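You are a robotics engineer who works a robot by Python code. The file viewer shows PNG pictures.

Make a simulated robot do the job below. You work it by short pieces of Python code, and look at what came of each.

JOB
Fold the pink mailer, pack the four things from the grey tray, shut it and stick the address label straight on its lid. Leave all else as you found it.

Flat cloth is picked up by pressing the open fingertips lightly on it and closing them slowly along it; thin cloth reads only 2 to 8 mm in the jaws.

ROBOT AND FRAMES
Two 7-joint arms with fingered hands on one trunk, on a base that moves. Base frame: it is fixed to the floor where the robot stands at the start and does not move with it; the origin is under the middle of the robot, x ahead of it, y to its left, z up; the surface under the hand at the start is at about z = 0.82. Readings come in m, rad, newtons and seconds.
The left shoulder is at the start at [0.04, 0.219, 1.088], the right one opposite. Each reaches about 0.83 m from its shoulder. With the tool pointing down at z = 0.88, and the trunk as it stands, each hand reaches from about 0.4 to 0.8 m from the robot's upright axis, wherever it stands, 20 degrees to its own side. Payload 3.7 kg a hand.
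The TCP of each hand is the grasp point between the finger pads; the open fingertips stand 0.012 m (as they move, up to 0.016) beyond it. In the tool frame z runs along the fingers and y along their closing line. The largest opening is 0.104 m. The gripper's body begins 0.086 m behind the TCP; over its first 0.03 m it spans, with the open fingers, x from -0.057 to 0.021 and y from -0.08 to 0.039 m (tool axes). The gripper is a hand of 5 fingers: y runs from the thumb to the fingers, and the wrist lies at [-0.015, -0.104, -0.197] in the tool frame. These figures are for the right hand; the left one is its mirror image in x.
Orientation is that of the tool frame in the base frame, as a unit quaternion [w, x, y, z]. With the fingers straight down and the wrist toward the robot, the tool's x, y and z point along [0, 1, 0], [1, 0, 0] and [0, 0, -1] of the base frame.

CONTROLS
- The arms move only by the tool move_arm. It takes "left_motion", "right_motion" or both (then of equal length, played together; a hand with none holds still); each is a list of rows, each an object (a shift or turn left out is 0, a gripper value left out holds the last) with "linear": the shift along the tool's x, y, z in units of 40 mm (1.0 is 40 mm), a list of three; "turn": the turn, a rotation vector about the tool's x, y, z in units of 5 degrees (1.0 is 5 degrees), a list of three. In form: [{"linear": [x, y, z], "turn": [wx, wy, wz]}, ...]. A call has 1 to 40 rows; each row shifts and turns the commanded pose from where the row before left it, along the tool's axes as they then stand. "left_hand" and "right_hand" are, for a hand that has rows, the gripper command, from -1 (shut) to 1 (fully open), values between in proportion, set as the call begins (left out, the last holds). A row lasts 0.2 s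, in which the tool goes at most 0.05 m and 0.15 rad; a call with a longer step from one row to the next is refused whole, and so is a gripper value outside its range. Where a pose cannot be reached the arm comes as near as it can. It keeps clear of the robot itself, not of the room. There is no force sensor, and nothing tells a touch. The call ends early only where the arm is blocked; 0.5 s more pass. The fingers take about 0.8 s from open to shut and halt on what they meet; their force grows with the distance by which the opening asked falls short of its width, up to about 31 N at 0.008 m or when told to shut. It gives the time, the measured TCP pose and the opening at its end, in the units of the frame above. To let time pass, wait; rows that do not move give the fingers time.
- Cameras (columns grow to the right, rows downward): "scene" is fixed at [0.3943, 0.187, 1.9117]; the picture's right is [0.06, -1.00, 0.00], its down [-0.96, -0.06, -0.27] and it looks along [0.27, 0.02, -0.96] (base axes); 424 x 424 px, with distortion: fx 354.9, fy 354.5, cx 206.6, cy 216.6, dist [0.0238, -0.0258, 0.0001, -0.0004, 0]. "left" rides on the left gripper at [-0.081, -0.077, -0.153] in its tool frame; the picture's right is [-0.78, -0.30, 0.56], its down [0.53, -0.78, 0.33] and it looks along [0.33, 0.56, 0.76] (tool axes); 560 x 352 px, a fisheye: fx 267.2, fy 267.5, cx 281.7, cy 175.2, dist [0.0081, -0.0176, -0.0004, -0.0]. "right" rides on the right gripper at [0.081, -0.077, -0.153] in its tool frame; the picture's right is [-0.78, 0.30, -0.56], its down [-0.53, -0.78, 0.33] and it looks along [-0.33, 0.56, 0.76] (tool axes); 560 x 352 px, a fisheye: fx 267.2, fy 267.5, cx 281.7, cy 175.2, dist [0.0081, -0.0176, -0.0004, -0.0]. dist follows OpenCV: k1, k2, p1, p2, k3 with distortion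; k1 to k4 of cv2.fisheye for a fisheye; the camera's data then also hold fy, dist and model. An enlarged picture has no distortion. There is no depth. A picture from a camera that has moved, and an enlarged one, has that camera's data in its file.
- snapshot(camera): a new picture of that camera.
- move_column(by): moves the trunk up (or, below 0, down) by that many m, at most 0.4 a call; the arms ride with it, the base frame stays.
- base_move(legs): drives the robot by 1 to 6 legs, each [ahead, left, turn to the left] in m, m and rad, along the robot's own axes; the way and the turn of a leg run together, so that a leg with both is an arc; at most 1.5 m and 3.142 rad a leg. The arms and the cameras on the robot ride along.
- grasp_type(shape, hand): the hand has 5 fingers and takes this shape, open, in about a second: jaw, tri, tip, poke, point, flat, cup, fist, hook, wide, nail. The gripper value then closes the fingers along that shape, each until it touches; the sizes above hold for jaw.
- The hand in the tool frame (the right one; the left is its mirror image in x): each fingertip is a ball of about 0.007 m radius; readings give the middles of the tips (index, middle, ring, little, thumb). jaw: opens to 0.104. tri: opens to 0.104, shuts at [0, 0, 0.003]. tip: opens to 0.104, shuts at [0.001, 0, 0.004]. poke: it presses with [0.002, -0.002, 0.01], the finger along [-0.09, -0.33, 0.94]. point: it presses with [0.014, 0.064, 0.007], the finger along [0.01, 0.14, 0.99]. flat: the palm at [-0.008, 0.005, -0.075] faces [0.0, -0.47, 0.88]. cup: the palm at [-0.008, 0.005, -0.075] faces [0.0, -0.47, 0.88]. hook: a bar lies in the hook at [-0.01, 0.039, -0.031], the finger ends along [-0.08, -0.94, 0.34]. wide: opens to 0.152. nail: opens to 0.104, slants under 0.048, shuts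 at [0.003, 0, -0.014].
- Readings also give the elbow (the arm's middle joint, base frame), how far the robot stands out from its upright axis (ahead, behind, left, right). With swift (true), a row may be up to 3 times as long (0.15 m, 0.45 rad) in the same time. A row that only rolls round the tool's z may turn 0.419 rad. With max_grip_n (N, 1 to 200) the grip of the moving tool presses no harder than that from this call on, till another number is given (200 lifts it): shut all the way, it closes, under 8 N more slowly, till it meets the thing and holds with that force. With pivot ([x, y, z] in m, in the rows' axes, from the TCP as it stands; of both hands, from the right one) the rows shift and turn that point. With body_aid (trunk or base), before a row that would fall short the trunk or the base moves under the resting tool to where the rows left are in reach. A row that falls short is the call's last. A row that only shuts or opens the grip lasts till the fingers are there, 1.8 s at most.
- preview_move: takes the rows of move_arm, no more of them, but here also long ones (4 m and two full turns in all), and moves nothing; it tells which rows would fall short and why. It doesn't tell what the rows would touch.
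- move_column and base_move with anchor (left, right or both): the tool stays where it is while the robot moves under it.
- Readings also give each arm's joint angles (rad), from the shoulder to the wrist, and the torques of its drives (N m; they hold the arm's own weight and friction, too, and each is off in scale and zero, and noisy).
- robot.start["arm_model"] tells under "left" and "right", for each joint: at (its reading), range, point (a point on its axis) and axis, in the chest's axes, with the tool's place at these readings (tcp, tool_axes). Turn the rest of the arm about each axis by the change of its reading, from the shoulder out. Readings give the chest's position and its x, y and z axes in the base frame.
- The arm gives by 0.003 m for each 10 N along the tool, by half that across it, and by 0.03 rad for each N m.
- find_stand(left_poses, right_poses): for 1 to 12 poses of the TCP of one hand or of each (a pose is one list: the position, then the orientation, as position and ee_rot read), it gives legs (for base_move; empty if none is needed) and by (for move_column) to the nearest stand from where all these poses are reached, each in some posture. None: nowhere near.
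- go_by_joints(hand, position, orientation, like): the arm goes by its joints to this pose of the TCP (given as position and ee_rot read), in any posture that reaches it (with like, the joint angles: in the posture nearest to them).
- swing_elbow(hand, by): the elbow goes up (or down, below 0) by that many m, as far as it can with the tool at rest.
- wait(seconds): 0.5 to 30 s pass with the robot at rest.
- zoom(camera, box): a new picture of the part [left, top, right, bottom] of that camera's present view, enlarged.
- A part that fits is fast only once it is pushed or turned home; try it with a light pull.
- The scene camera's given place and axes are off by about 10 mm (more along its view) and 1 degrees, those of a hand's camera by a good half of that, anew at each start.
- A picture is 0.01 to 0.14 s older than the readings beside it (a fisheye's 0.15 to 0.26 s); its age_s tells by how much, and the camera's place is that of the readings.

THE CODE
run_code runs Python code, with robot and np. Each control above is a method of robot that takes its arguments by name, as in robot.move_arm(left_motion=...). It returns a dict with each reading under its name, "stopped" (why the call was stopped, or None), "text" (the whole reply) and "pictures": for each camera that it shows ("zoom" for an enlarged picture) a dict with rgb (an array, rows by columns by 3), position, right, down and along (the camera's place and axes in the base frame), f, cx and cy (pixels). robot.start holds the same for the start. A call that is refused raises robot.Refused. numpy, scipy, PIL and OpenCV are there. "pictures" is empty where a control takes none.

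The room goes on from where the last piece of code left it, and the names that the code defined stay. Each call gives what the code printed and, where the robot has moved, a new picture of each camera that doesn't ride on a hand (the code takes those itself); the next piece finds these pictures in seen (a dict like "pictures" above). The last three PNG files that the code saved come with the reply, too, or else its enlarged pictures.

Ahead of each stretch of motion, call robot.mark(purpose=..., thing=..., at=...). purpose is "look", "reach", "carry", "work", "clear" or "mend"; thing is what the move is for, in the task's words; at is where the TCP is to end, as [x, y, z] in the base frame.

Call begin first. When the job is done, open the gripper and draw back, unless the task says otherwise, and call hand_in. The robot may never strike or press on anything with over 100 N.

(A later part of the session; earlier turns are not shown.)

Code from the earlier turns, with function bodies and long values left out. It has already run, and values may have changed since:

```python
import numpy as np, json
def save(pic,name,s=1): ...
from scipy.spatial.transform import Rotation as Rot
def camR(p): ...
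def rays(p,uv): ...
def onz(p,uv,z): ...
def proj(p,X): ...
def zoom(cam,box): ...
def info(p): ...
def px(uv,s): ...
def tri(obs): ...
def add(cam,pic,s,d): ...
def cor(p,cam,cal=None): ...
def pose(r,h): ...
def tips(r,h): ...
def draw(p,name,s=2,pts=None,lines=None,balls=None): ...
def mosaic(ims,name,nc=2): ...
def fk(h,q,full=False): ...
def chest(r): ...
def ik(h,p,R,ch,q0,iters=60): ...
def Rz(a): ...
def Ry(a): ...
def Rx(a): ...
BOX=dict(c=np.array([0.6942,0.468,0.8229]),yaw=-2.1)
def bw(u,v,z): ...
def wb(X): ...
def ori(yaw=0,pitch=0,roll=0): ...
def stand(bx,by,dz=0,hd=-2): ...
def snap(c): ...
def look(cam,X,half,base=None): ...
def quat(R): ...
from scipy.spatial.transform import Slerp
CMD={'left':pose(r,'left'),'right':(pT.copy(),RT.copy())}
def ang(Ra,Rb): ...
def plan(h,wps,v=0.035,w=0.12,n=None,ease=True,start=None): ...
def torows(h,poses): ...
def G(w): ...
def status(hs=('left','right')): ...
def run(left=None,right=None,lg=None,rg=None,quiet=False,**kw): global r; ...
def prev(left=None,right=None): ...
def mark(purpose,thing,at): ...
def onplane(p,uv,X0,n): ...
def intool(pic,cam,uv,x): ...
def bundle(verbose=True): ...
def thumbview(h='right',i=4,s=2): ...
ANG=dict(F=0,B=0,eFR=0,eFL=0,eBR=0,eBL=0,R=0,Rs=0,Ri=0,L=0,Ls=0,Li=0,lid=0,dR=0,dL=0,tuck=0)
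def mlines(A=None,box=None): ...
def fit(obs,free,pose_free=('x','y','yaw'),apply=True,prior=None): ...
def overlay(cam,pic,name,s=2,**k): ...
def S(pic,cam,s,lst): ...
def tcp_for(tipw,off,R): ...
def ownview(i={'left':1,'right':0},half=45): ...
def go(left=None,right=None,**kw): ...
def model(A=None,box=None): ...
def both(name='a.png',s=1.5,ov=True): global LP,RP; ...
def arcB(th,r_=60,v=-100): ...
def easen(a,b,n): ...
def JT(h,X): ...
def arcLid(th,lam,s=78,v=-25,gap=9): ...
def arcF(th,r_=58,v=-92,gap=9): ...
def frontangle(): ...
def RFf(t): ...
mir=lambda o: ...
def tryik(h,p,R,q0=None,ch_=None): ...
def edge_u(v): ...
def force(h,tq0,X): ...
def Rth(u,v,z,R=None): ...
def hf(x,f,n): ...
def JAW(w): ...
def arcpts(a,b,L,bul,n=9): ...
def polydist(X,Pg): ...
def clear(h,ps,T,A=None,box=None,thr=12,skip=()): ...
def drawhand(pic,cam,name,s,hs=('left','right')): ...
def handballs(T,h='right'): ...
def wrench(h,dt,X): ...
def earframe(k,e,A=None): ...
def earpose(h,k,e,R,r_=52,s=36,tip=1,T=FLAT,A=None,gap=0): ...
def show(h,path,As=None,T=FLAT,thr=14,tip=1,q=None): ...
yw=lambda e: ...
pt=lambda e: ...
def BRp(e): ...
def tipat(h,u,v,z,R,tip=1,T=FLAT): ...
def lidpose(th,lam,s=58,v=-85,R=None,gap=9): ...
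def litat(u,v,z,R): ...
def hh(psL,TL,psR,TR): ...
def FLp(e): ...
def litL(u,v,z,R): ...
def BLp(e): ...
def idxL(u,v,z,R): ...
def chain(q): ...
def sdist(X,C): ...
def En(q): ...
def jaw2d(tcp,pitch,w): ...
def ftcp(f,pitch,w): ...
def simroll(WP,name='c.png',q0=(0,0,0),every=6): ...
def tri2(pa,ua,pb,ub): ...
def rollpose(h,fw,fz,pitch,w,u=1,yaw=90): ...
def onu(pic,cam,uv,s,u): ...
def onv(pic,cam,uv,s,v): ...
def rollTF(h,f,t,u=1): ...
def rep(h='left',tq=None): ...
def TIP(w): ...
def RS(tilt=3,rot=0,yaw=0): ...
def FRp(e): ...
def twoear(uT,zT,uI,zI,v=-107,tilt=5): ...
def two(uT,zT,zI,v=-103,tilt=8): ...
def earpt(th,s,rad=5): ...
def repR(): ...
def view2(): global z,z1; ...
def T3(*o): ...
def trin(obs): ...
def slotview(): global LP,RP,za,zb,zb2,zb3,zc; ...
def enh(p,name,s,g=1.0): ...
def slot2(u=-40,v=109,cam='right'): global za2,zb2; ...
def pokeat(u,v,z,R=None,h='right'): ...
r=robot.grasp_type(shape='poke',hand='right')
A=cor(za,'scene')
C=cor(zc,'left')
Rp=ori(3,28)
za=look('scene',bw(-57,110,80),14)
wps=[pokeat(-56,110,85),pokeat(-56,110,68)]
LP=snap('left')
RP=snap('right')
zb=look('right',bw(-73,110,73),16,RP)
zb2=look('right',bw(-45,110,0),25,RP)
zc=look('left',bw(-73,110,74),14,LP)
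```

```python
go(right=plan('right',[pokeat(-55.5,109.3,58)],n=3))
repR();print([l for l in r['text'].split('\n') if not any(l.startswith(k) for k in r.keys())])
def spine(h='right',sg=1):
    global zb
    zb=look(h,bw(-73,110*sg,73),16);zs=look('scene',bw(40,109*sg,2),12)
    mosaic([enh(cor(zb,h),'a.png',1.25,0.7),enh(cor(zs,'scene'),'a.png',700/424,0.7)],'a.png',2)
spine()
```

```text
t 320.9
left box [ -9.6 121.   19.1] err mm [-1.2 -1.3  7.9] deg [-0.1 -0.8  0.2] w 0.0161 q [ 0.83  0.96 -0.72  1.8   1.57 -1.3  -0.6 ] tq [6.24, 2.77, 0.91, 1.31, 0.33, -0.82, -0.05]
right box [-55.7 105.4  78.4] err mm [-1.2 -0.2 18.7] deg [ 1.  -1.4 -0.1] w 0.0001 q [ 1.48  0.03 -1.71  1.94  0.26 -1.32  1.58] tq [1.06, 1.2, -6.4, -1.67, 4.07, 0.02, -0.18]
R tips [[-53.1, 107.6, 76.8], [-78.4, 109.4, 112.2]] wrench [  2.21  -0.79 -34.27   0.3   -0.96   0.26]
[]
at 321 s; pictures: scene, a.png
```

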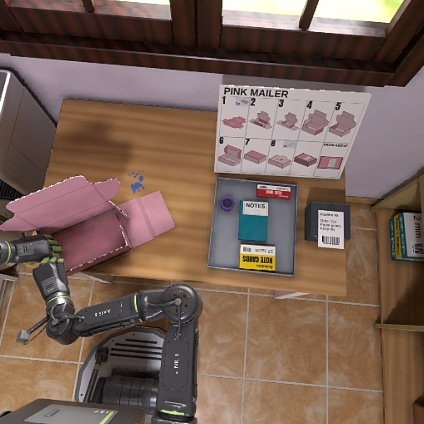

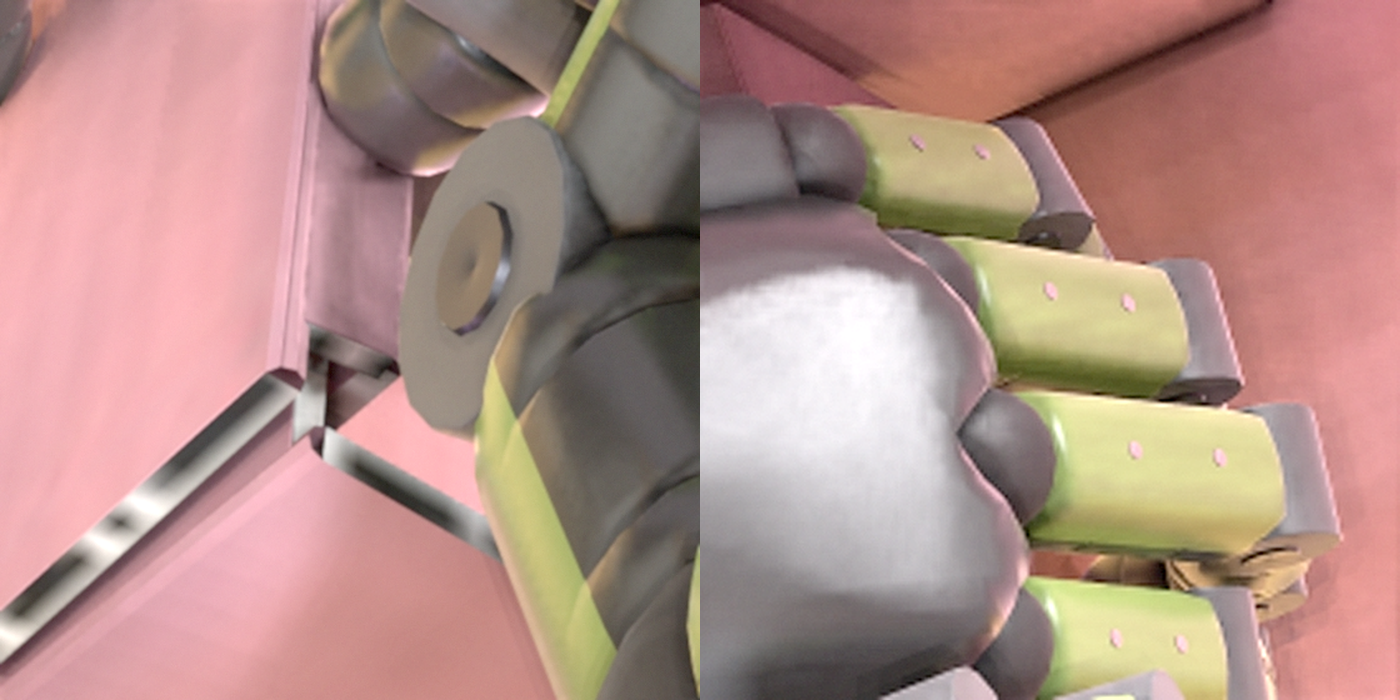

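```python
ps=pokeat(-75,95,120)
mark('clear','pink mailer: lift off the left wall top',ps[0])
go(right=plan('right',[pokeat(-56,109,88),ps],n=4))
RP=snap('right');zb=look('right',bw(-73,110,73),16,RP);LP=snap('left');zc=look('left',bw(-73,110,74),14,LP)
mosaic([enh(cor(zb,'right'),'a.png',1.25,0.7),enh(cor(zc,'left'),'a.png',1.25,0.7)],'a.png',2)
```

```text
t 322.2
left box [ -9.1 121.3  18.6] err mm [-0.7 -1.   7.4] deg [-0.3 -0.4  0.1] w 0.0164 q [ 0.81  0.96 -0.72  1.8   1.56 -1.29 -0.61] tq [5.47, 3.8, 0.6, 0.82, -0.58, -0.49, -0.19]
right box [-73.1  92.1 121.2] err mm [ 0.9  0.9 -0.5] deg [ 0.1 -0.1 -0. ] w 0.0001 q [ 1.55  0.1  -1.63  2.04  0.39 -1.38  1.53] tq [13.59, -0.19, 6.57, -0.55, -0.99, 0.04, 0.12]
at 322 s; pictures: scene, a.png
```

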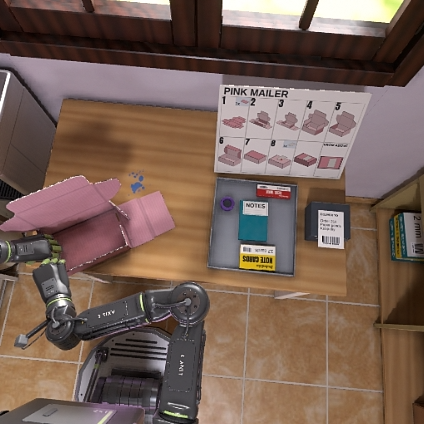

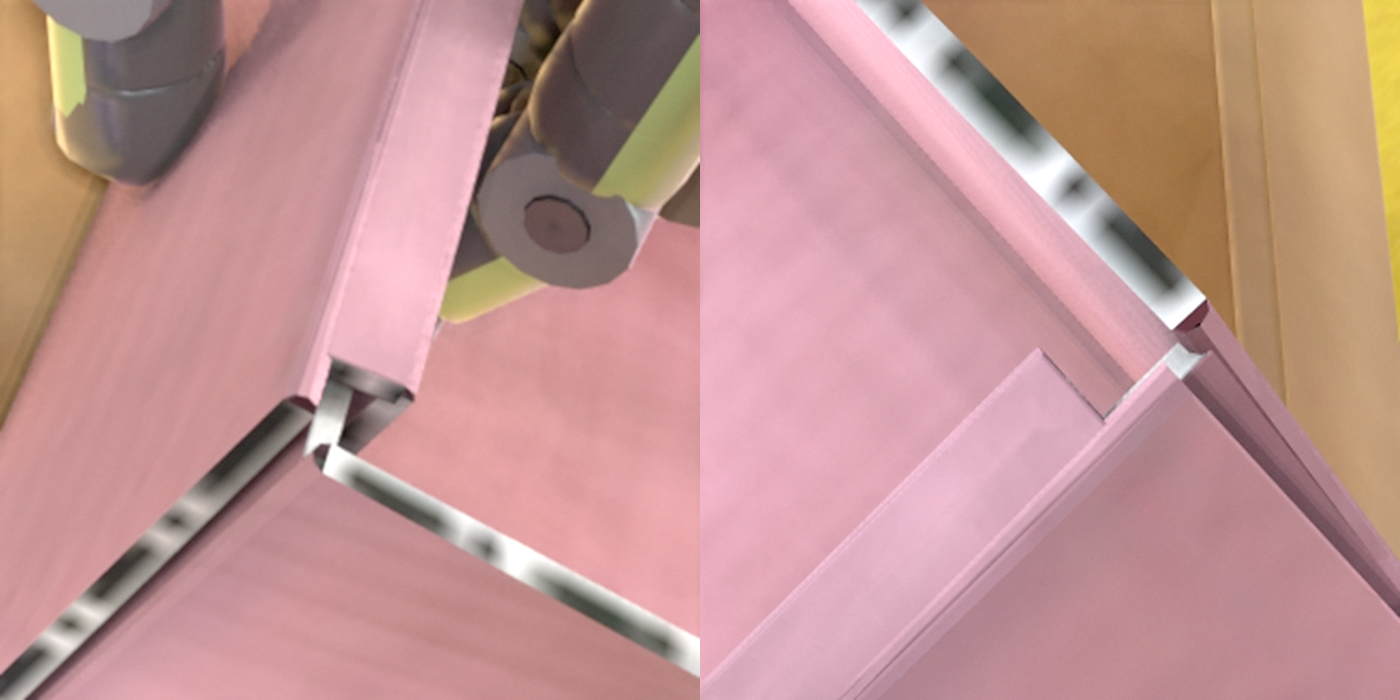

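```python
pL,RL=pose(r,'left');loc=wb(pL);old=dict(BOX)
BOX['yaw']=-12.0;BOX['c']=np.array([0.585,0.50,0.8233])
tL=(bw(loc[0],loc[1],loc[2]+1.5),Rz(-42)@CMD['left'][1])
Rp=ori(15,24);tR=pokeat(-50,-160,130)
wl=[(pL+[0.002,-0.001,0.0015],CMD['left'][1]),tL];wr=[((CMD['right'][0]+tR[0])/2+[-0.03,0,0.02],Slerp([0,1],Rot.from_matrix([CMD['right'][1],tR[1]]))(0.5).as_matrix()),tR]
mark('carry','pink mailer: turn it so the right flap overhangs',tL[0])
go(left=plan('left',wl,n=14),right=plan('right',wr,n=14))
rep();z=zoom('scene',[30,170,200,340]);overlay('scene',z,'a.png',2);both('b.png',1.5,False)
```

```text
t 326.2
left box [-10.9 118.5  19.2] err mm [-1.8 -2.8 -0.9] deg [0.6 0.5 0.2] w 0.0156 q [ 1.15  0.52 -0.87  1.1   1.67 -1.75 -1.41] tq [16.67, 1.05, 2.61, 1.98, 0.32, 0.31, -0.2]
right box [ -48.5 -161.6  132.8] err mm [-0.3  1.8  1.2] deg [ 0.1 -0.1  0.1] w 0.0001 q [ 1.57  0.72 -1.55  2.46  0.52 -1.65  1.6 ] tq [11.59, 0.0, 5.29, -0.59, -1.07, -0.05, 0.17]
tips u,w,z [[-21.3, 17.7, 15.1], [-3.9, 17.3, 16.4], [12.3, 18.0, 19.1], [27.8, 23.9, 30.9], [-14.3, -1.4, 21.2]]
wrench [16.84  1.49  5.36  1.33  3.91 -2.87]
at 326 s; pictures: scene, a.png, b.png
```

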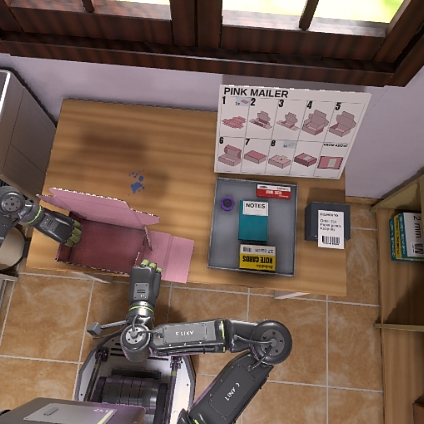

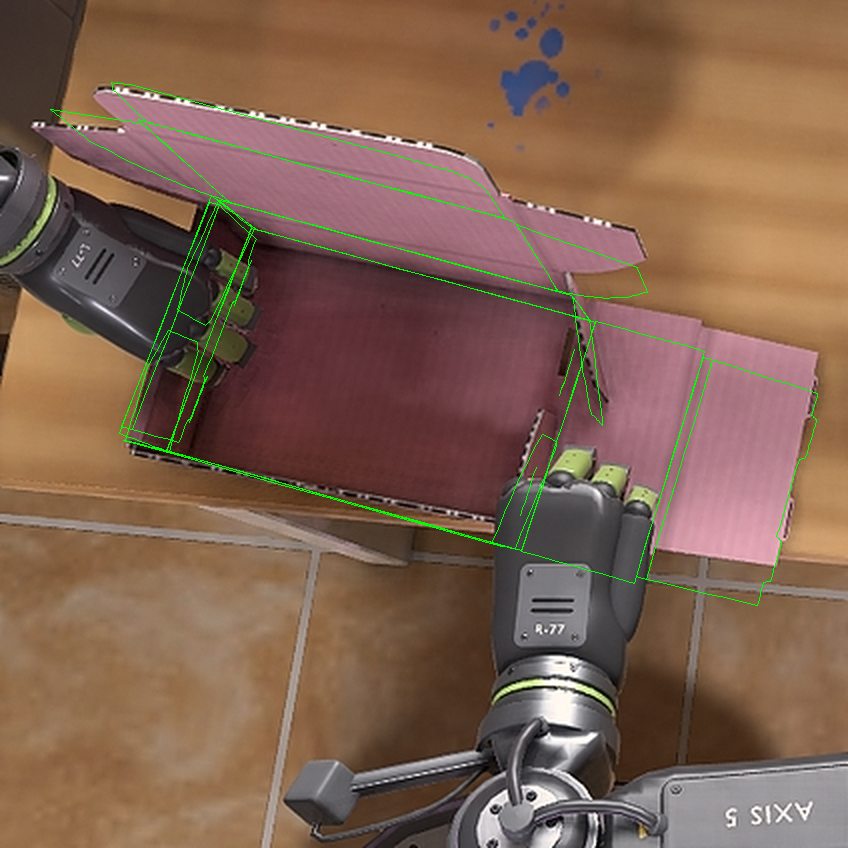

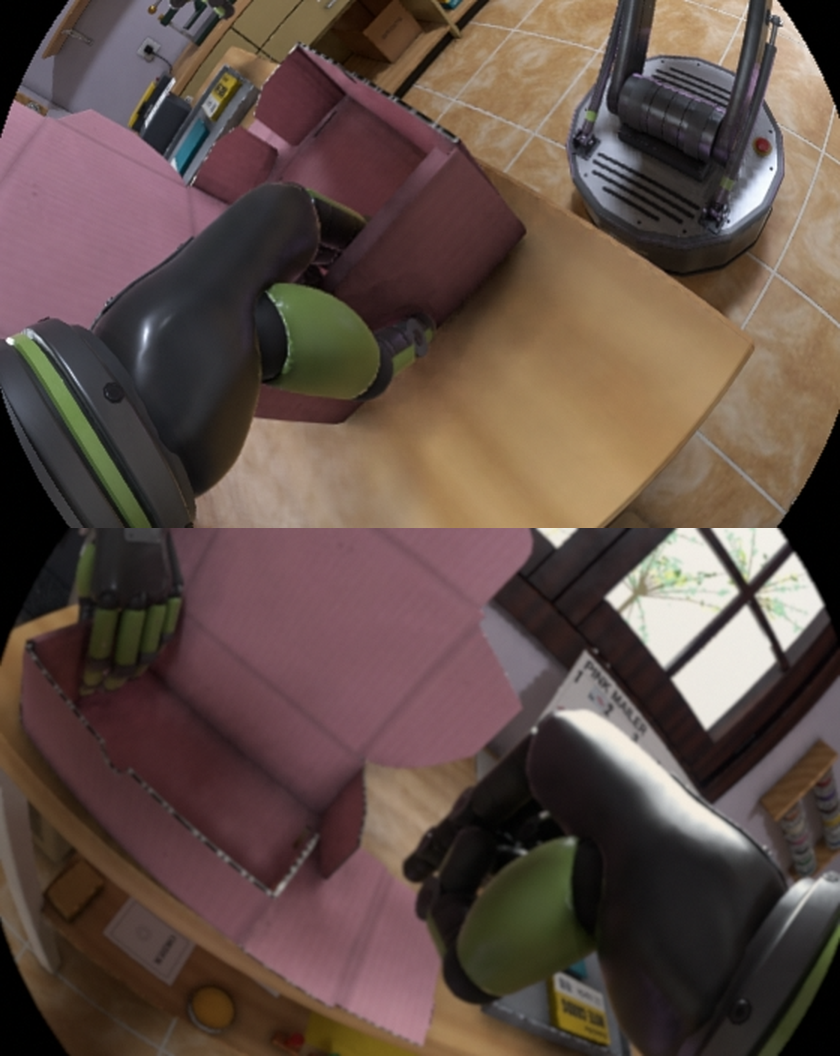

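```python
BOX['yaw']=-6
obs=S(z,'scene',2,[((129,448),'F',2),((568,274),'B',1),((701,318),'R',2),((819,352),'Ri',10),((774,566),'Ri',1),((607,400),'eBR',3),((543,409),'eFR',3)])
obs+=S(LP,'left',1.5,[((301,45),'F',1),((459,143),'F',2),((525,232),'L',0)])
obs+=S(RP,'right',1.5,[((277,895-528),'F',1),((29,641-528),'F',2),((424,1043-528),'Ri',1),((362,768-528),'B',1)])
fit(obs,['F','B','eBR','eFR']);print([round(edge_u(v),1) for v in(117,0,-117,-190,-230,-267)])
zb2=look('right',bw(-20,109,2),22,RP);za=look('scene',bw(-45,109,20),12)
mosaic([enh(cor(zb2,'right'),'a.png',1.25,0.6),enh(cor(za,'scene'),'a.png',700/424,0.6)],'a.png',2)
```

```text
{'F': 87.0, 'B': 95.5, 'eBR': 60.8, 'eFR': 88.8} {'c': array([0.5903, 0.4991, 0.8233]), 'yaw': np.float64(-7.540351278339871)} rms 2.34
[np.float64(-99.6), np.float64(-87.7), np.float64(-75.7), np.float64(-68.3), np.float64(-64.2), np.float64(-60.4)]
at 326 s; pictures: a.png
```

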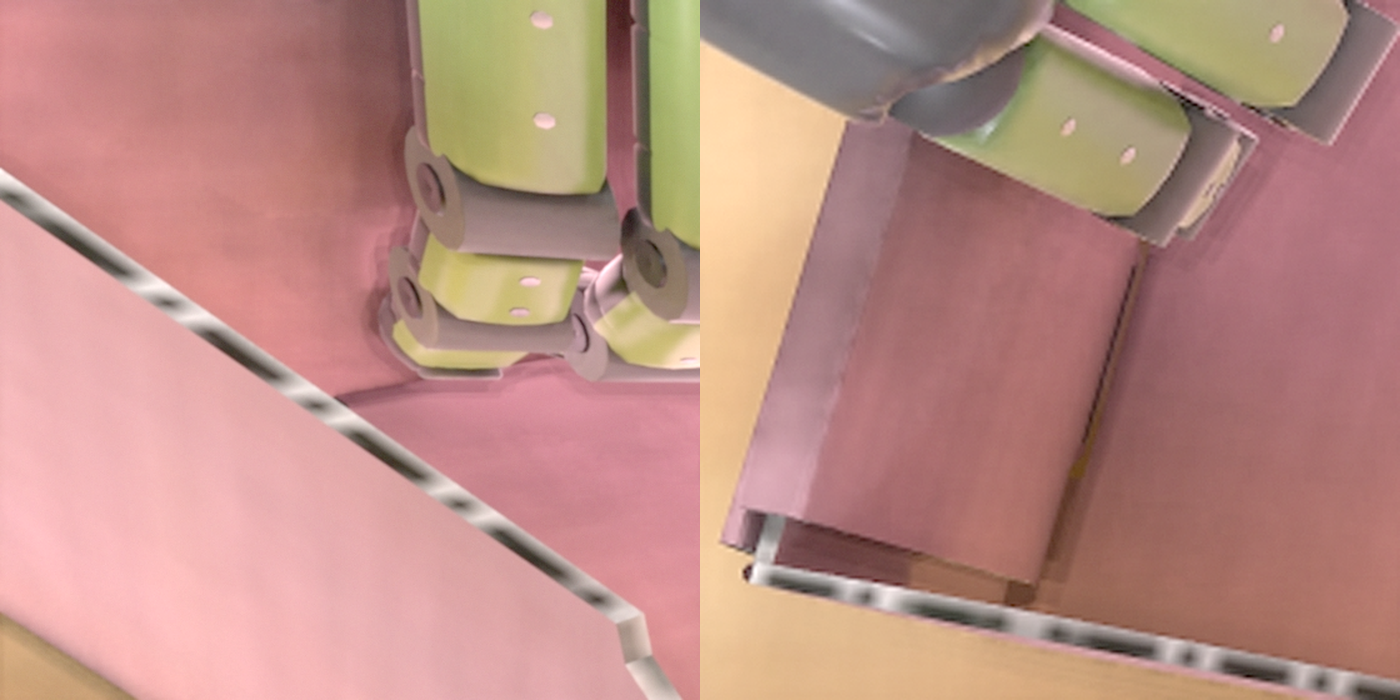

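```python
fit(obs,['F','B','eBR','eFR'],pose_free=('x','y','z','yaw','pitch','roll'),apply=False)
mosaic([overlay('scene',z,'a.png',2)],'a.png',1);mosaic([overlay('left',LP,'b.png',1.5),overlay('right',RP,'b.png',1.5)],'b.png',1)
```

```text
{'F': 87.1, 'B': 95.2, 'eBR': 61.2, 'eFR': 89.3} {'c': array([0.5904, 0.4993, 0.8228]), 'yaw': np.float64(-7.448304494170344), 'pitch': np.float64(-4.398282339380557e-19), 'roll': np.float64(0.39754059040763057)} rms 2.26
at 326 s; pictures: a.png, b.png
```

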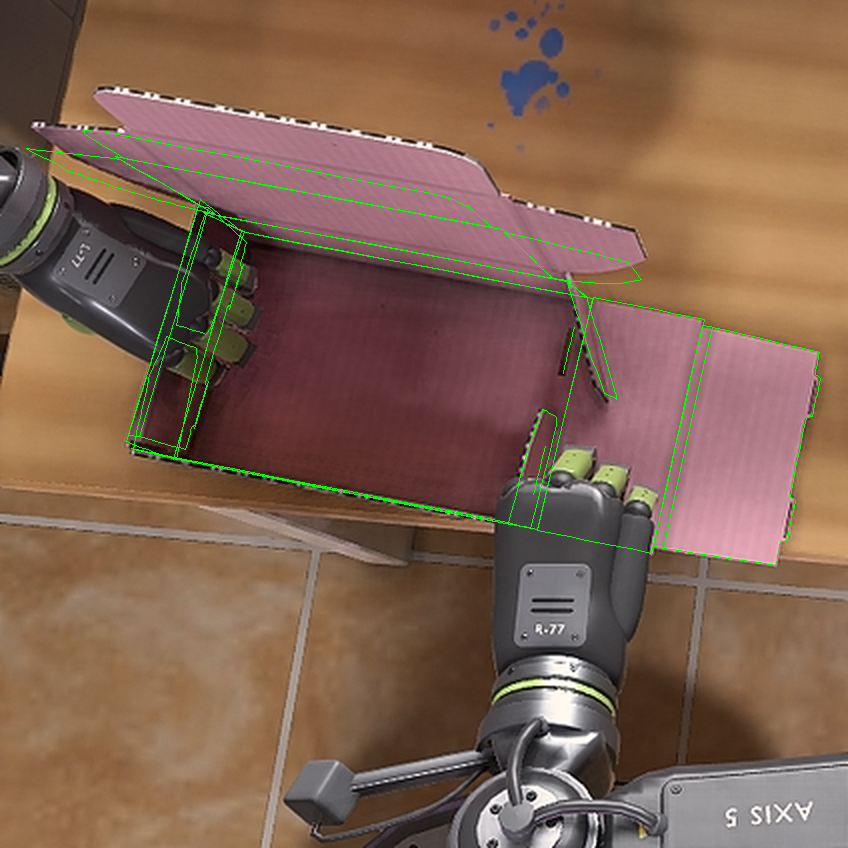

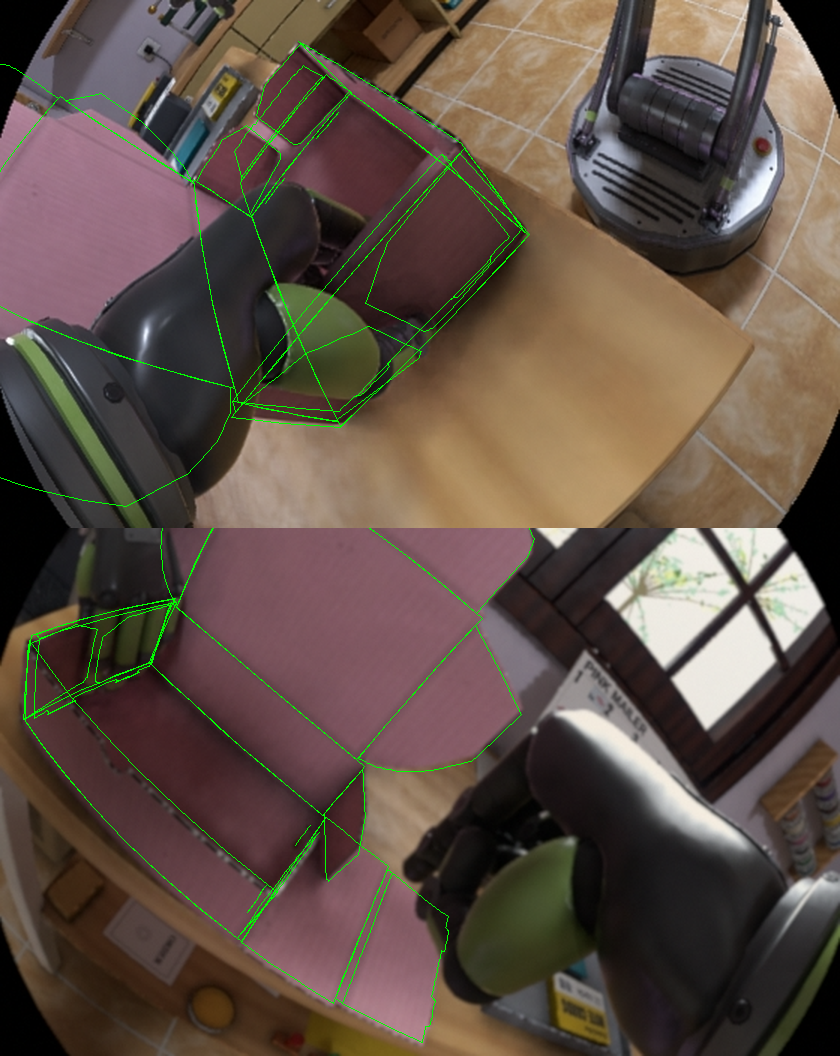

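```python
ANG.update(B=92,F=85.5)
Rp=ori(0,18)
def earb(e,s=55):
    e=np.radians(e);return 73-s*np.sin(e)+8*np.cos(e),-113.5-s*np.cos(e)-8*np.sin(e)
wps=[pokeat(15,-166,85),pokeat(27,-160,53),pokeat(*earb(70),52),pokeat(*earb(95),52),pokeat(*earb(122),52)]
P1=plan('right',wps,v=0.028)
mark('mend','pink mailer: fold the back-right ear in again',wps[-1][0])
go(right=P1)
z=zoom('scene',[90,190,200,300]);ANG['eBR']=122;overlay('scene',z,'a.png',1.5);both('b.png',1.25,False)
```

```text
t 328.5
left box [ -6.7 119.4  19.1] err mm [-1.7 -2.5 -1. ] deg [0.7 0.4 0.4] w 0.0157 q [ 1.15  0.52 -0.87  1.11  1.67 -1.75 -1.41] tq [16.31, 1.35, 2.98, 1.98, 0.34, 0.05, -0.23]
right box [ 24.2 -93.8  54.5] err mm [1.  1.1 1. ] deg [-0.3 -0.3 -0.1] w 0.0001 q [ 1.45  0.4  -1.62  1.92  0.47 -1.59  1.64] tq [14.36, 0.64, 6.27, 0.45, -1.12, 0.08, 0.2]
at 328 s; pictures: scene, a.png, b.png
```

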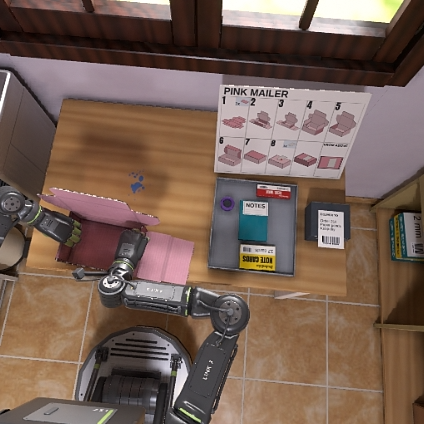

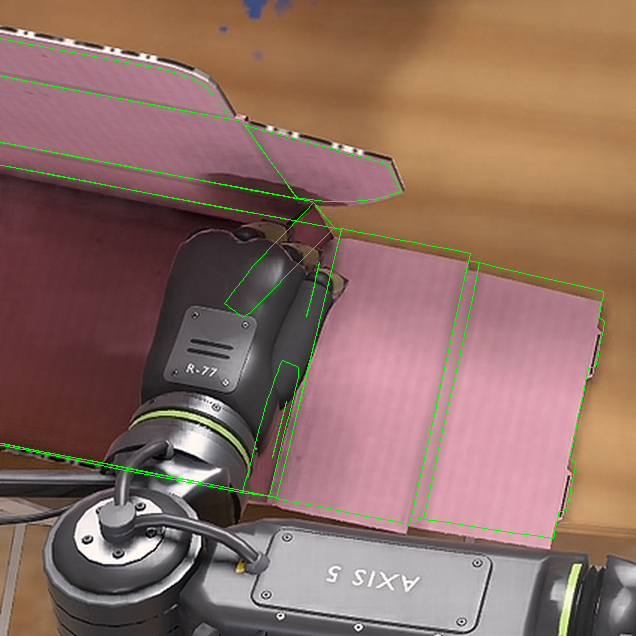

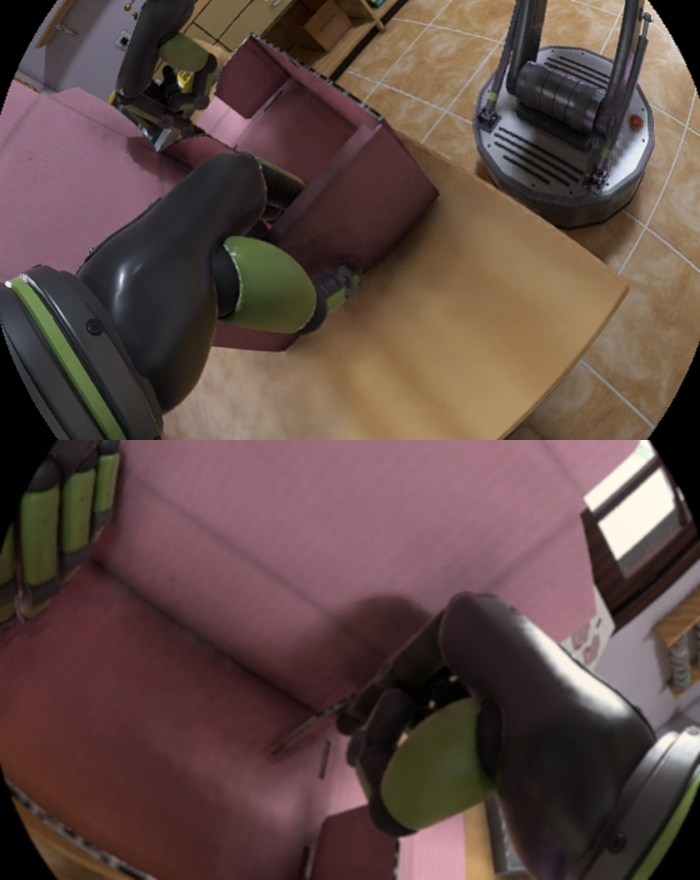

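```python
rel=plan('right',[pokeat(*earb(100),52),pokeat(*earb(80),53),pokeat(20,-148,85)],v=0.016,n=6,ease=False)
pL,RL=CMD['left'];pc=pose(r,'left')[0];dY=-4.2;sh=np.array([-0.009,0,0])
BOX['c']=pc+sh+Rz(dY)@(BOX['c']-pc);BOX['c'][2]=0.8233;BOX['yaw']+=dY
tL=(pL+sh+[0,0,-0.002],Rz(-3.8)@RL)
def HS(roll=0,pitch=0,yaw=0,h='right'):
    "handshake: tool z along +u; roll turns it palm-down, pitch tips it down"
    M=np.c_[[0,0,1.],[0,-1.,0],[1.,0,0]];return Rz(BOX['yaw']+yaw)@Ry(pitch)@Rx(-roll)@M
print(np.round(Rz(-BOX['yaw'])@HS(90,30),2),np.round(Rz(-BOX['yaw'])@ori(0,60),2));print([round(edge_u(v),1) for v in(117,0,-117,-190,-230,-267)])
wr=[pokeat(-45,-190,105,HS(75,55)),pokeat(-108,-225,60,HS(25,10)),pokeat(-96,-232,-20,HS(0,-6))]
P2=plan('right',wr,start=rel[-1],v=0.04,w=0.14)
PL=[CMD['left']]*6+plan('left',[tL],n=6);print(len(P2))
def arcR(th,ph,ri=38,off=8):
    t=np.radians(th);a=np.radians(th+ph/2);b=np.radians(th+ph)
    w=-73*np.cos(t)-6.5*np.cos(a)-ri*np.cos(b)-off*np.sin(b);z=73*np.sin(t)+6.5*np.sin(a)+ri*np.sin(b)-off*np.cos(b);return w-117,z
ST1=[pokeat(-60,-232,-16,HS(0,-6))]+[pokeat(u,*arcR(th,ph),HS(ro,pi)) for u,th,ph,ro,pi in[(-59,0,0,0,-6),(-57,15,9,12,-5),(-56,30,18,28,-2),(-55,55,38,55,5),(-55,75,58,75,20),(-55,87,85,90,35)]]
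P3=plan('right',ST1,start=P2[-1],v=0.025,w=0.12);print(len(P3))
print(prev(left=PL+[PL[-1]]*(6+len(P2)-12),right=rel+P2))
print(prev(right=(rel+P2+P3)[1::2]))
```

```text
[[ 0.    0.5   0.87]
 [ 1.   -0.    0.  ]
 [ 0.    0.87 -0.5 ]] [[-0.    0.5   0.87]
 [ 1.    0.    0.  ]
 [ 0.    0.87 -0.5 ]]
[np.float64(-91.3), np.float64(-70.6), np.float64(-49.9), np.float64(-36.9), np.float64(-29.9), np.float64(-23.3)]
19
21
25 rows: right hand would fall short: row 24, 25 (row 24: joint 7 at its end (1 is at the shoulder); short by 0.008 m and 0.052 rad; another posture of the arm reaches the last pose; with body_aid the robot looks for a place from which the rows are in reach)
left fingertips at the last pose, as now bent (base frame): [[0.576, 0.605, 0.835], [0.592, 0.6, 0.837], [0.61, 0.596, 0.84], [0.621, 0.585, 0.851], [0.588, 0.62, 0.84]]
right fingertips at the last pose, as now bent (base frame): [[0.433, 0.29, 0.802], [0.386, 0.305, 0.786], [0.381, 0.309, 0.769], [0.376, 0.312, 0.757], [0.39, 0.303, 0.802]]
right hand would fall short: row 24, 25 (row 24: joint 7 at its end (1 is at the shoulder); short by 0.008 m and 0.052 rad; another posture of the arm reaches the last pose; with body_aid the robot looks for a place from which the rows are in reach)
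left fingertips at the last pose, as now bent (base frame): [[0.576, 0.605, 0.835], [0.592, 0.6, 0.837], [0.61, 0.596, 0.84], [0.621, 0.585, 0.851], [0.588, 0.62, 0.84]]
right fingertips at the last pose, as now bent (base frame): [[0.433, 0.29, 0.802], [0.386, 0.305, 0.786], [0.381, 0.309, 0.769], [0.376, 0.312, 0.757], [0.39, 0.303, 0.802]]
23 rows: right hand would fall short: row 12, 13, 14, 15 (row 12: joint 7 at its end (1 is at the shoulder); short by 0.01 m and 0.052 rad; another posture of the arm reaches the last pose; with body_aid the robot looks for a place from which the rows are in reach)
right fingertips at the last pose, as now bent (base frame): [[0.505, 0.431, 0.916], [0.46, 0.429, 0.941], [0.449, 0.415, 0.943], [0.44, 0.405, 0.944], [0.468, 0.443, 0.938]]
right hand would fall short: row 12, 13, 14, 15 (row 12: joint 7 at its end (1 is at the shoulder); short by 0.01 m and 0.052 rad; another posture of the arm reaches the last pose; with body_aid the robot looks for a place from which the rows are in reach)
right fingertips at the last pose, as now bent (base frame): [[0.505, 0.431, 0.916], [0.46, 0.429, 0.941], [0.449, 0.415, 0.943], [0.44, 0.405, 0.944], [0.468, 0.443, 0.938]]
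at 328 s; pictures: scene
```

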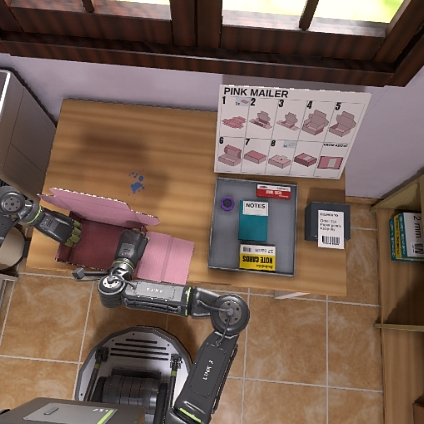

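```python
BOX['c']=BOX['c']+[0.004,0,0];tL=(tL[0]+[0.004,0,0],tL[1]);PL=[CMD['left']]*6+plan('left',[tL],n=6)
for r0,y0 in((25,0),(35,0),(25,12)):
    wr=[pokeat(-45,-190,105,HS(75,55,y0)),pokeat(-108,-225,60,HS(r0+15,12,y0)),pokeat(-96,-232,-20,HS(r0,-5,y0))]
    P2=plan('right',wr,start=rel[-1],v=0.04,w=0.14)
    ST1=[pokeat(-59,-232,-17,HS(r0,-6,y0))]+[pokeat(u,*arcR(th,ph),HS(ro,pi,y0)) for u,th,ph,ro,pi in[(-58,0,0,r0,-6),(-57,15,9,r0+8,-5),(-56,30,18,r0+18,-2),(-55,55,38,r0+38,5),(-55,75,58,80,20),(-55,87,85,90,35)]]
    P3=plan('right',ST1,start=P2[-1],v=0.025,w=0.12);print(r0,y0,len(P2),len(P3))
    print(robot.preview_move(right_motion=torows('right',(rel[1::2]+P2+P3)))['text'].split('\n')[0])
```

```text
25 0 17 18
every row is in reach
35 0 16 17
every row is in reach
25 12 16 18
right hand would fall short: row 7, 8, 9, 10, 11, 12, 13, 14, 15, 16, 17 (row 7: joint 4 at its end (1 is at the shoulder); short by 0.005 m and 0.017 rad; another posture of the arm reaches the last pose; with body_aid the robot looks for a place from which the rows are in reach)
at 328 s; pictures: scene
```

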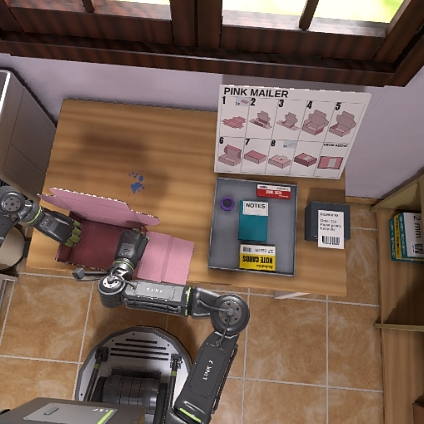

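```python
r0,y0=25,0
wr=[pokeat(-45,-190,105,HS(75,55,y0)),pokeat(-108,-225,60,HS(r0+15,12,y0)),pokeat(-96,-232,-20,HS(r0,-5,y0))]
P2=plan('right',wr,start=rel[-1],v=0.04,w=0.14)
mark('reach','pink mailer: right flap',wr[-1][0])
go(left=PL,right=rel+P2)
ANG['eBR']=85;z=zoom('scene',[40,170,210,340]);overlay('scene',z,'a.png',2);both('b.png',1.5,True)
```

```text
t 335.0
left box [ -5.7 120.3  19.2] err mm [-0.5 -1.7  1.1] deg [ 0.4 -0.1  0.5] w 0.0162 q [ 1.15  0.51 -0.88  1.1   1.67 -1.77 -1.47] tq [14.26, 0.97, 2.12, 1.5, 0.11, -0.3, -0.23]
right box [ -97.2 -235.4  -22.5] err mm [-0.4 -0.5  0.4] deg [ 0.1 -0.3 -0.2] w 0.0001 q [-0.05  0.23 -0.98  1.67 -1.8  -1.8   2.88] tq [3.55, -0.55, 0.49, 4.96, -1.01, 0.0, 0.08]
at 335 s; pictures: scene, a.png, b.png
```

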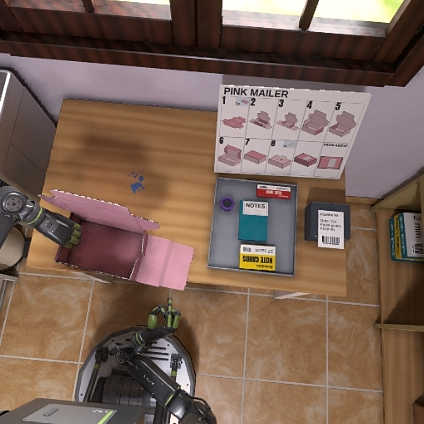

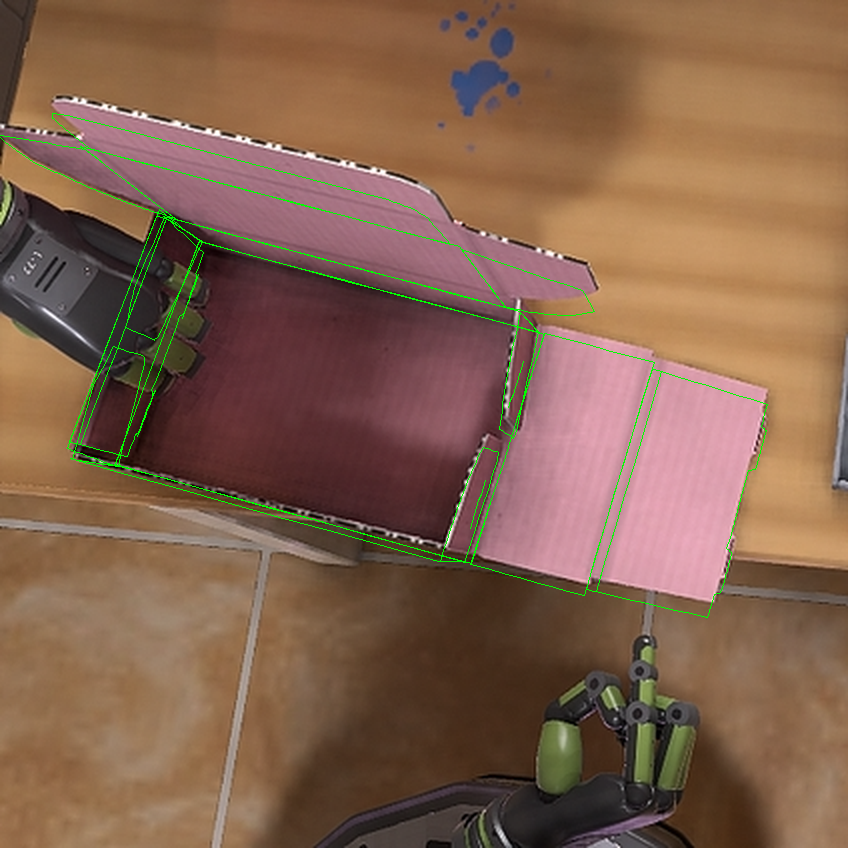

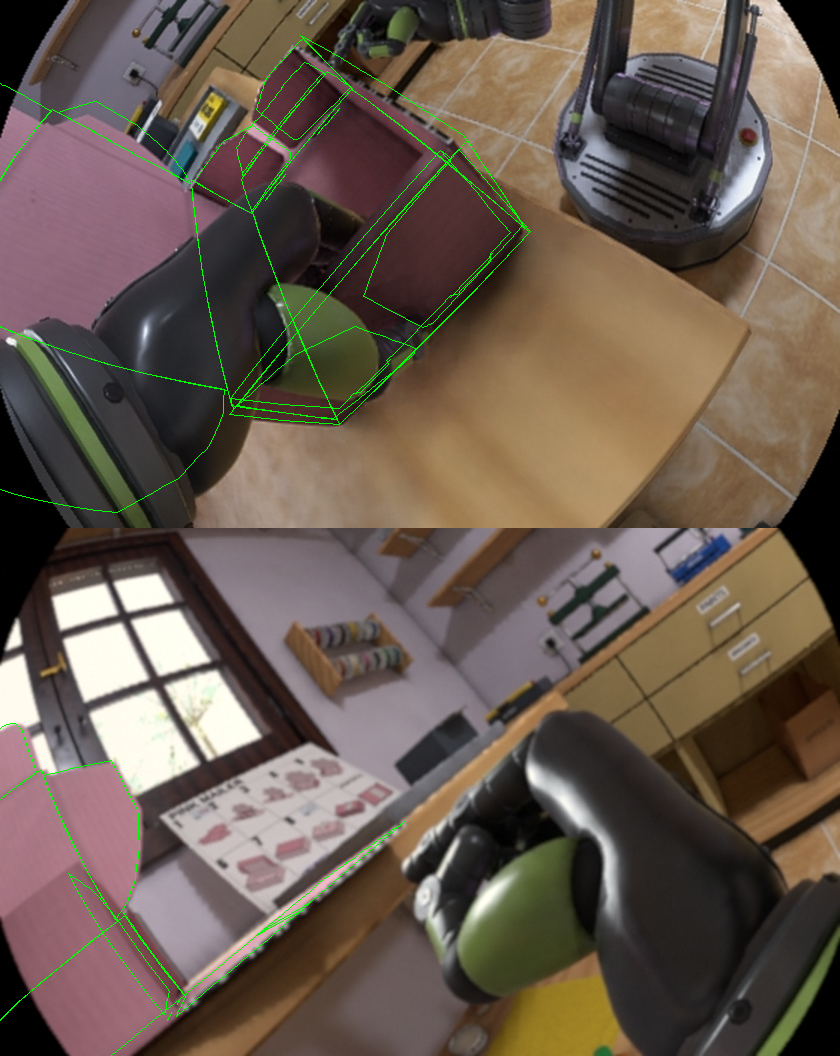

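```python
obs=S(z,'scene',2,[((76,458),'F',2),((444,546),'F',1),((518,300),'B',1),((655,350),'R',2),((768,390),'Ri',10),((713,602),'Ri',1),((588,583),'R',1),((506,418),'eBR',3),((487,435),'eFR',3)])
obs+=S(LP,'left',1.5,[((299,47),'F',1),((458,144),'F',2),((526,230),'L',0)])
fit(obs,['F','B','eBR','eFR']);print([round(edge_u(v),1) for v in(117,0,-117,-190,-230,-240,-267)])
A=cor(z,'scene');print('table edge',[np.round(wb(onz(A,px(uv,2),0.8213)),1) for uv in((760,556),(840,563))]);print(np.round(wb(tips(r,'right')),1))
```

```text
{'F': 86.9, 'B': 91.6, 'eBR': 82.8, 'eFR': 88.5} {'c': array([0.5803, 0.5002, 0.8233]), 'yaw': np.float64(-10.42613305942404)} rms 1.92
[np.float64(-96.0), np.float64(-78.1), np.float64(-60.1), np.float64(-48.9), np.float64(-42.8), np.float64(-41.3), np.float64(-37.1)]
table edge [array([[ -34.1, -288.1,   -2. ]]), array([[ -26.5, -337.3,   -2. ]])]
[[-103.8 -234.2  -19.7]
 [-151.8 -232.4  -35.9]
 [-159.4 -236.8  -52.8]
 [-164.  -240.   -65.1]
 [-147.3 -227.8  -22.2]]
at 335 s; pictures: none, as the robot has not moved
```

```python
ST1=[pokeat(-62,-238,-18,HS(r0,-6))]+[pokeat(u,*arcR(th,ph,41),HS(ro,pi)) for u,th,ph,ro,pi in[(-59,0,0,r0,-6),(-56,15,9,r0+8,-5),(-55,30,18,r0+18,-2),(-55,55,38,r0+38,5),(-55,75,58,80,20),(-55,87,85,90,35)]]
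P3=plan('right',ST1,v=0.022,w=0.11);print(len(P3))
tL=(CMD['left'][0]+[0,0,-0.009],CMD['left'][1])
mark('work','pink mailer: raise the right wall and crease its roll',ST1[-1][0])
go(left=plan('left',[tL],n=2),right=P3)
ANG.update(R=87,Rs=42,Ri=43);z=zoom('scene',[40,170,210,340]);overlay('scene',z,'a.png',2);both('b.png',1.5,False)
```

```text
20
t 339.5
left box [ -6.  119.7  17. ] err mm [ 0.  -1.5  7.9] deg [-0.1  0.1 -0.1] w 0.017 q [ 1.15  0.5  -0.87  1.08  1.67 -1.78 -1.49] tq [7.44, 0.56, -0.44, 0.46, -0.73, -0.13, -0.21]
right box [-54.6 -80.1  96.3] err mm [0.4 0.9 2.9] deg [-0.2 -0.  -0.2] w 0.0001 q [ 0.15 -0.01 -0.96  2.16 -1.22 -1.26  0.87] tq [4.92, -4.53, -0.44, 3.65, -0.19, 0.64, 0.16]
at 340 s; pictures: scene, a.png, b.png
```

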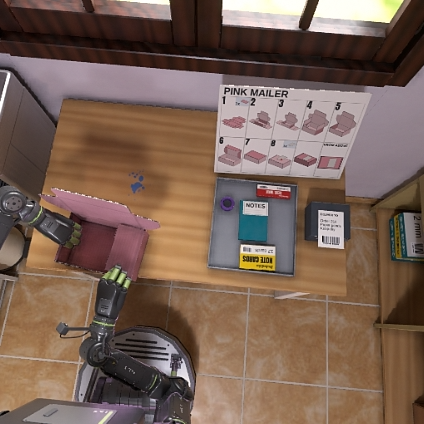

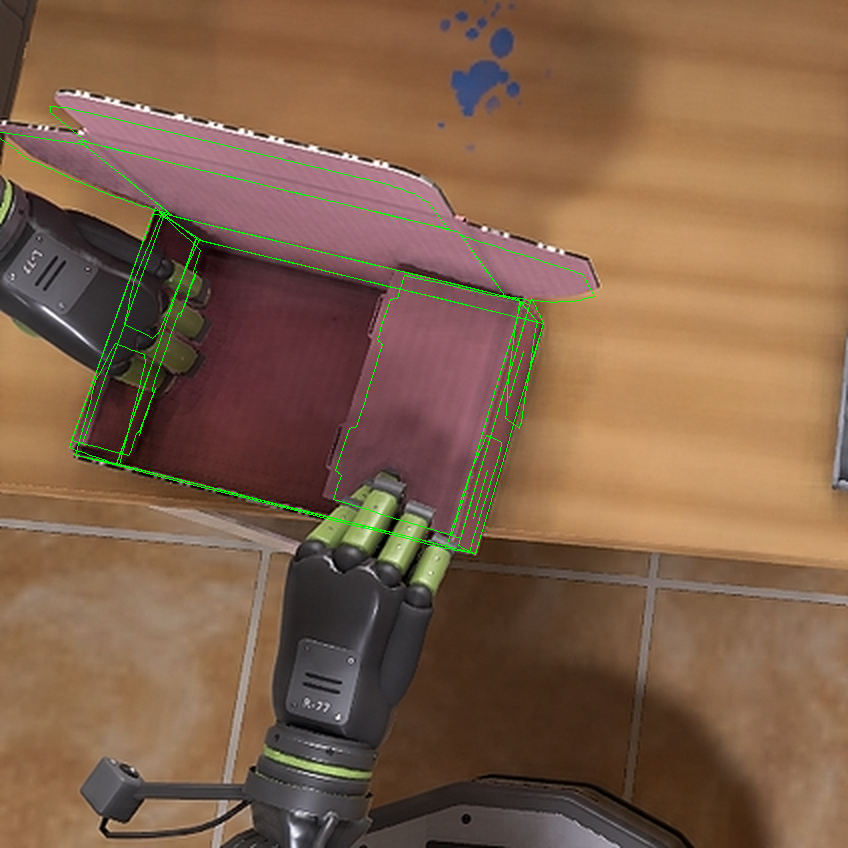

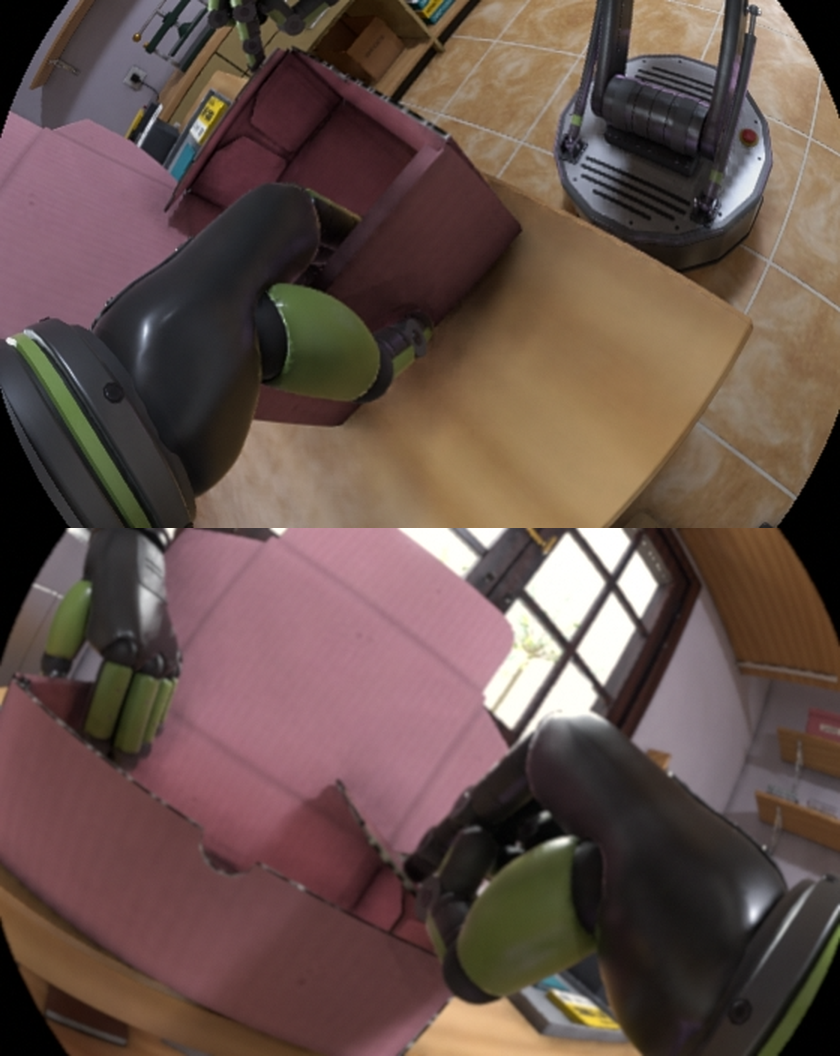

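```python
obs=S(z,'scene',2,[((76,458),'F',2),((475,555),'R',0),((543,322),'R',3),((324,495),'Ri',1),((389,275),'Ri',10)])
obs+=S(LP,'left',1.5,[((295,50),'F',1),((456,141),'F',2),((522,230),'L',0),((167,209),'Ri',10)])
obs+=S(RP,'right',1.5,[((16,677-528),'F',2),((338,781-528),'Ri',10)])
ANG.update(R=90,Rs=42,Ri=42);fit(obs,['F','R','Ri'])
def rollX(tw,tz,fw,fz,u=0):
    "left hand on the right wall: thumb inside at (tw,tz), fingers outside"
    d=np.array([tw-fw,fz-tz]);w=np.linalg.norm(d)-15;P=np.degrees(np.arctan2(d[1],d[0]))+np.degrees(np.arctan2(2,w+15))
    return tipat('left',u,-117+tw,tz,ori(-90,P),tip=4,T=JAW(w/1000)),w
pc,Rc=pose(r,'left')
wl=[(pc+[0,0,0.075],CMD['left'][1]),(bw(-3,70,128),ori(-96,-5)),(bw(0,-60,128),ori(-90,-12)),rollX(46,106,-14,87)[0]]
PL=plan('left',wl,v=0.04);print(len(PL))
RX=[(47,90,-11,65),(50,75,-11,59),(52,60,-10,52),(52.5,47,-10,46),(43.5,38,-19,37)]
PL2=plan('left',[rollX(*a)[0] for a in RX],start=PL[-1],v=0.015);print([round(rollX(*a)[1],1) for a in RX])
print(robot.preview_move(left_motion=torows('left',PL+PL2))['text'].split('\n')[0])
show('left',PL[3::2]+PL2[::2],[{}]*20,JAW(0.048),thr=15) if False else None
for ps in PL[3::2]+PL2[:3]: print(np.round(wb(ps[0])),clear('left',ps,JAW(0.048),thr=15))
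```

```text
{'F': 88.2, 'R': 91.5, 'Ri': 28.7} {'c': array([0.5796, 0.5002, 0.8233]), 'yaw': np.float64(-10.216217692939463)} rms 2.39
11
[np.float64(48.2), np.float64(48.1), np.float64(47.5), np.float64(47.5), np.float64(47.5)]
every row is in reach
[ -4. 106. 113.] 
[ -2.  41. 128.] 
[ -0. -35. 128.] 
[  0. -92. 109.] Ri/thT:12 Rs/midT:15
[   0. -102.   92.] Ri/thT:1 R/midT:8 Rs/midT:8 eBR/ringT:13
[  -0. -101.   80.] Ri/thT:-7 eBR/midT:3 R/midT:5 Rs/idxT:7 eFR/idxT:8
[ -0. -99.  73.] Ri/th:-5 eBR/midT:0 R/midT:5 eFR/idxT:6 Rs/ringT:9 tuck/wrist:13
at 340 s; pictures: scene
```

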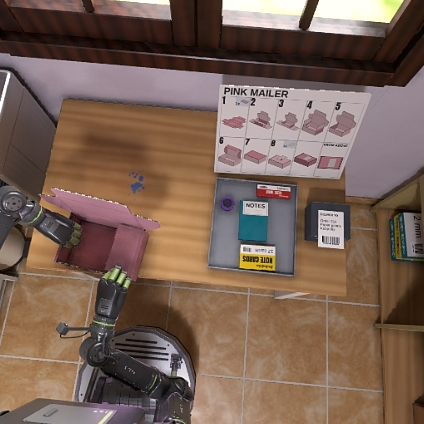

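```python
mark('clear','pink mailer: let go of the left wall',pc)
go(left=plan('left',[(pc+[0,0,0.001],CMD['left'][1])],n=2),right=plan('right',[(CMD['right'][0]+Rz(BOX['yaw'])@np.array([0,0.002,-0.007]),CMD['right'][1])],n=2),quiet=True)
go(left=plan('left',[(bw(-3,112,45),Rz(6)@CMD['left'][1])],n=3),lg=G(0.048))
z=zoom('scene',[40,200,140,300]);overlay('scene',z,'a.png',2);both('b.png',1.5,False)
```

```text
t 341.4
left box [ -4.6 110.3  44. ] err mm [-1.6 -1.7 -1. ] deg [0.5 0.4 0.1] w 0.0477 q [ 1.16  0.52 -0.85  1.17  1.67 -1.75 -1.31] tq [18.66, 0.98, 3.86, 2.07, 0.66, 0.24, -0.1]
right box [-54.6 -77.5  88. ] err mm [0.  1.2 1.6] deg [-0.2  0.  -0.4] w 0.0001 q [ 0.14  0.   -0.96  2.14 -1.23 -1.25  0.9 ] tq [5.53, -4.01, 0.37, 3.94, -0.6, 0.35, 0.11]
at 341 s; pictures: scene, a.png, b.png
```

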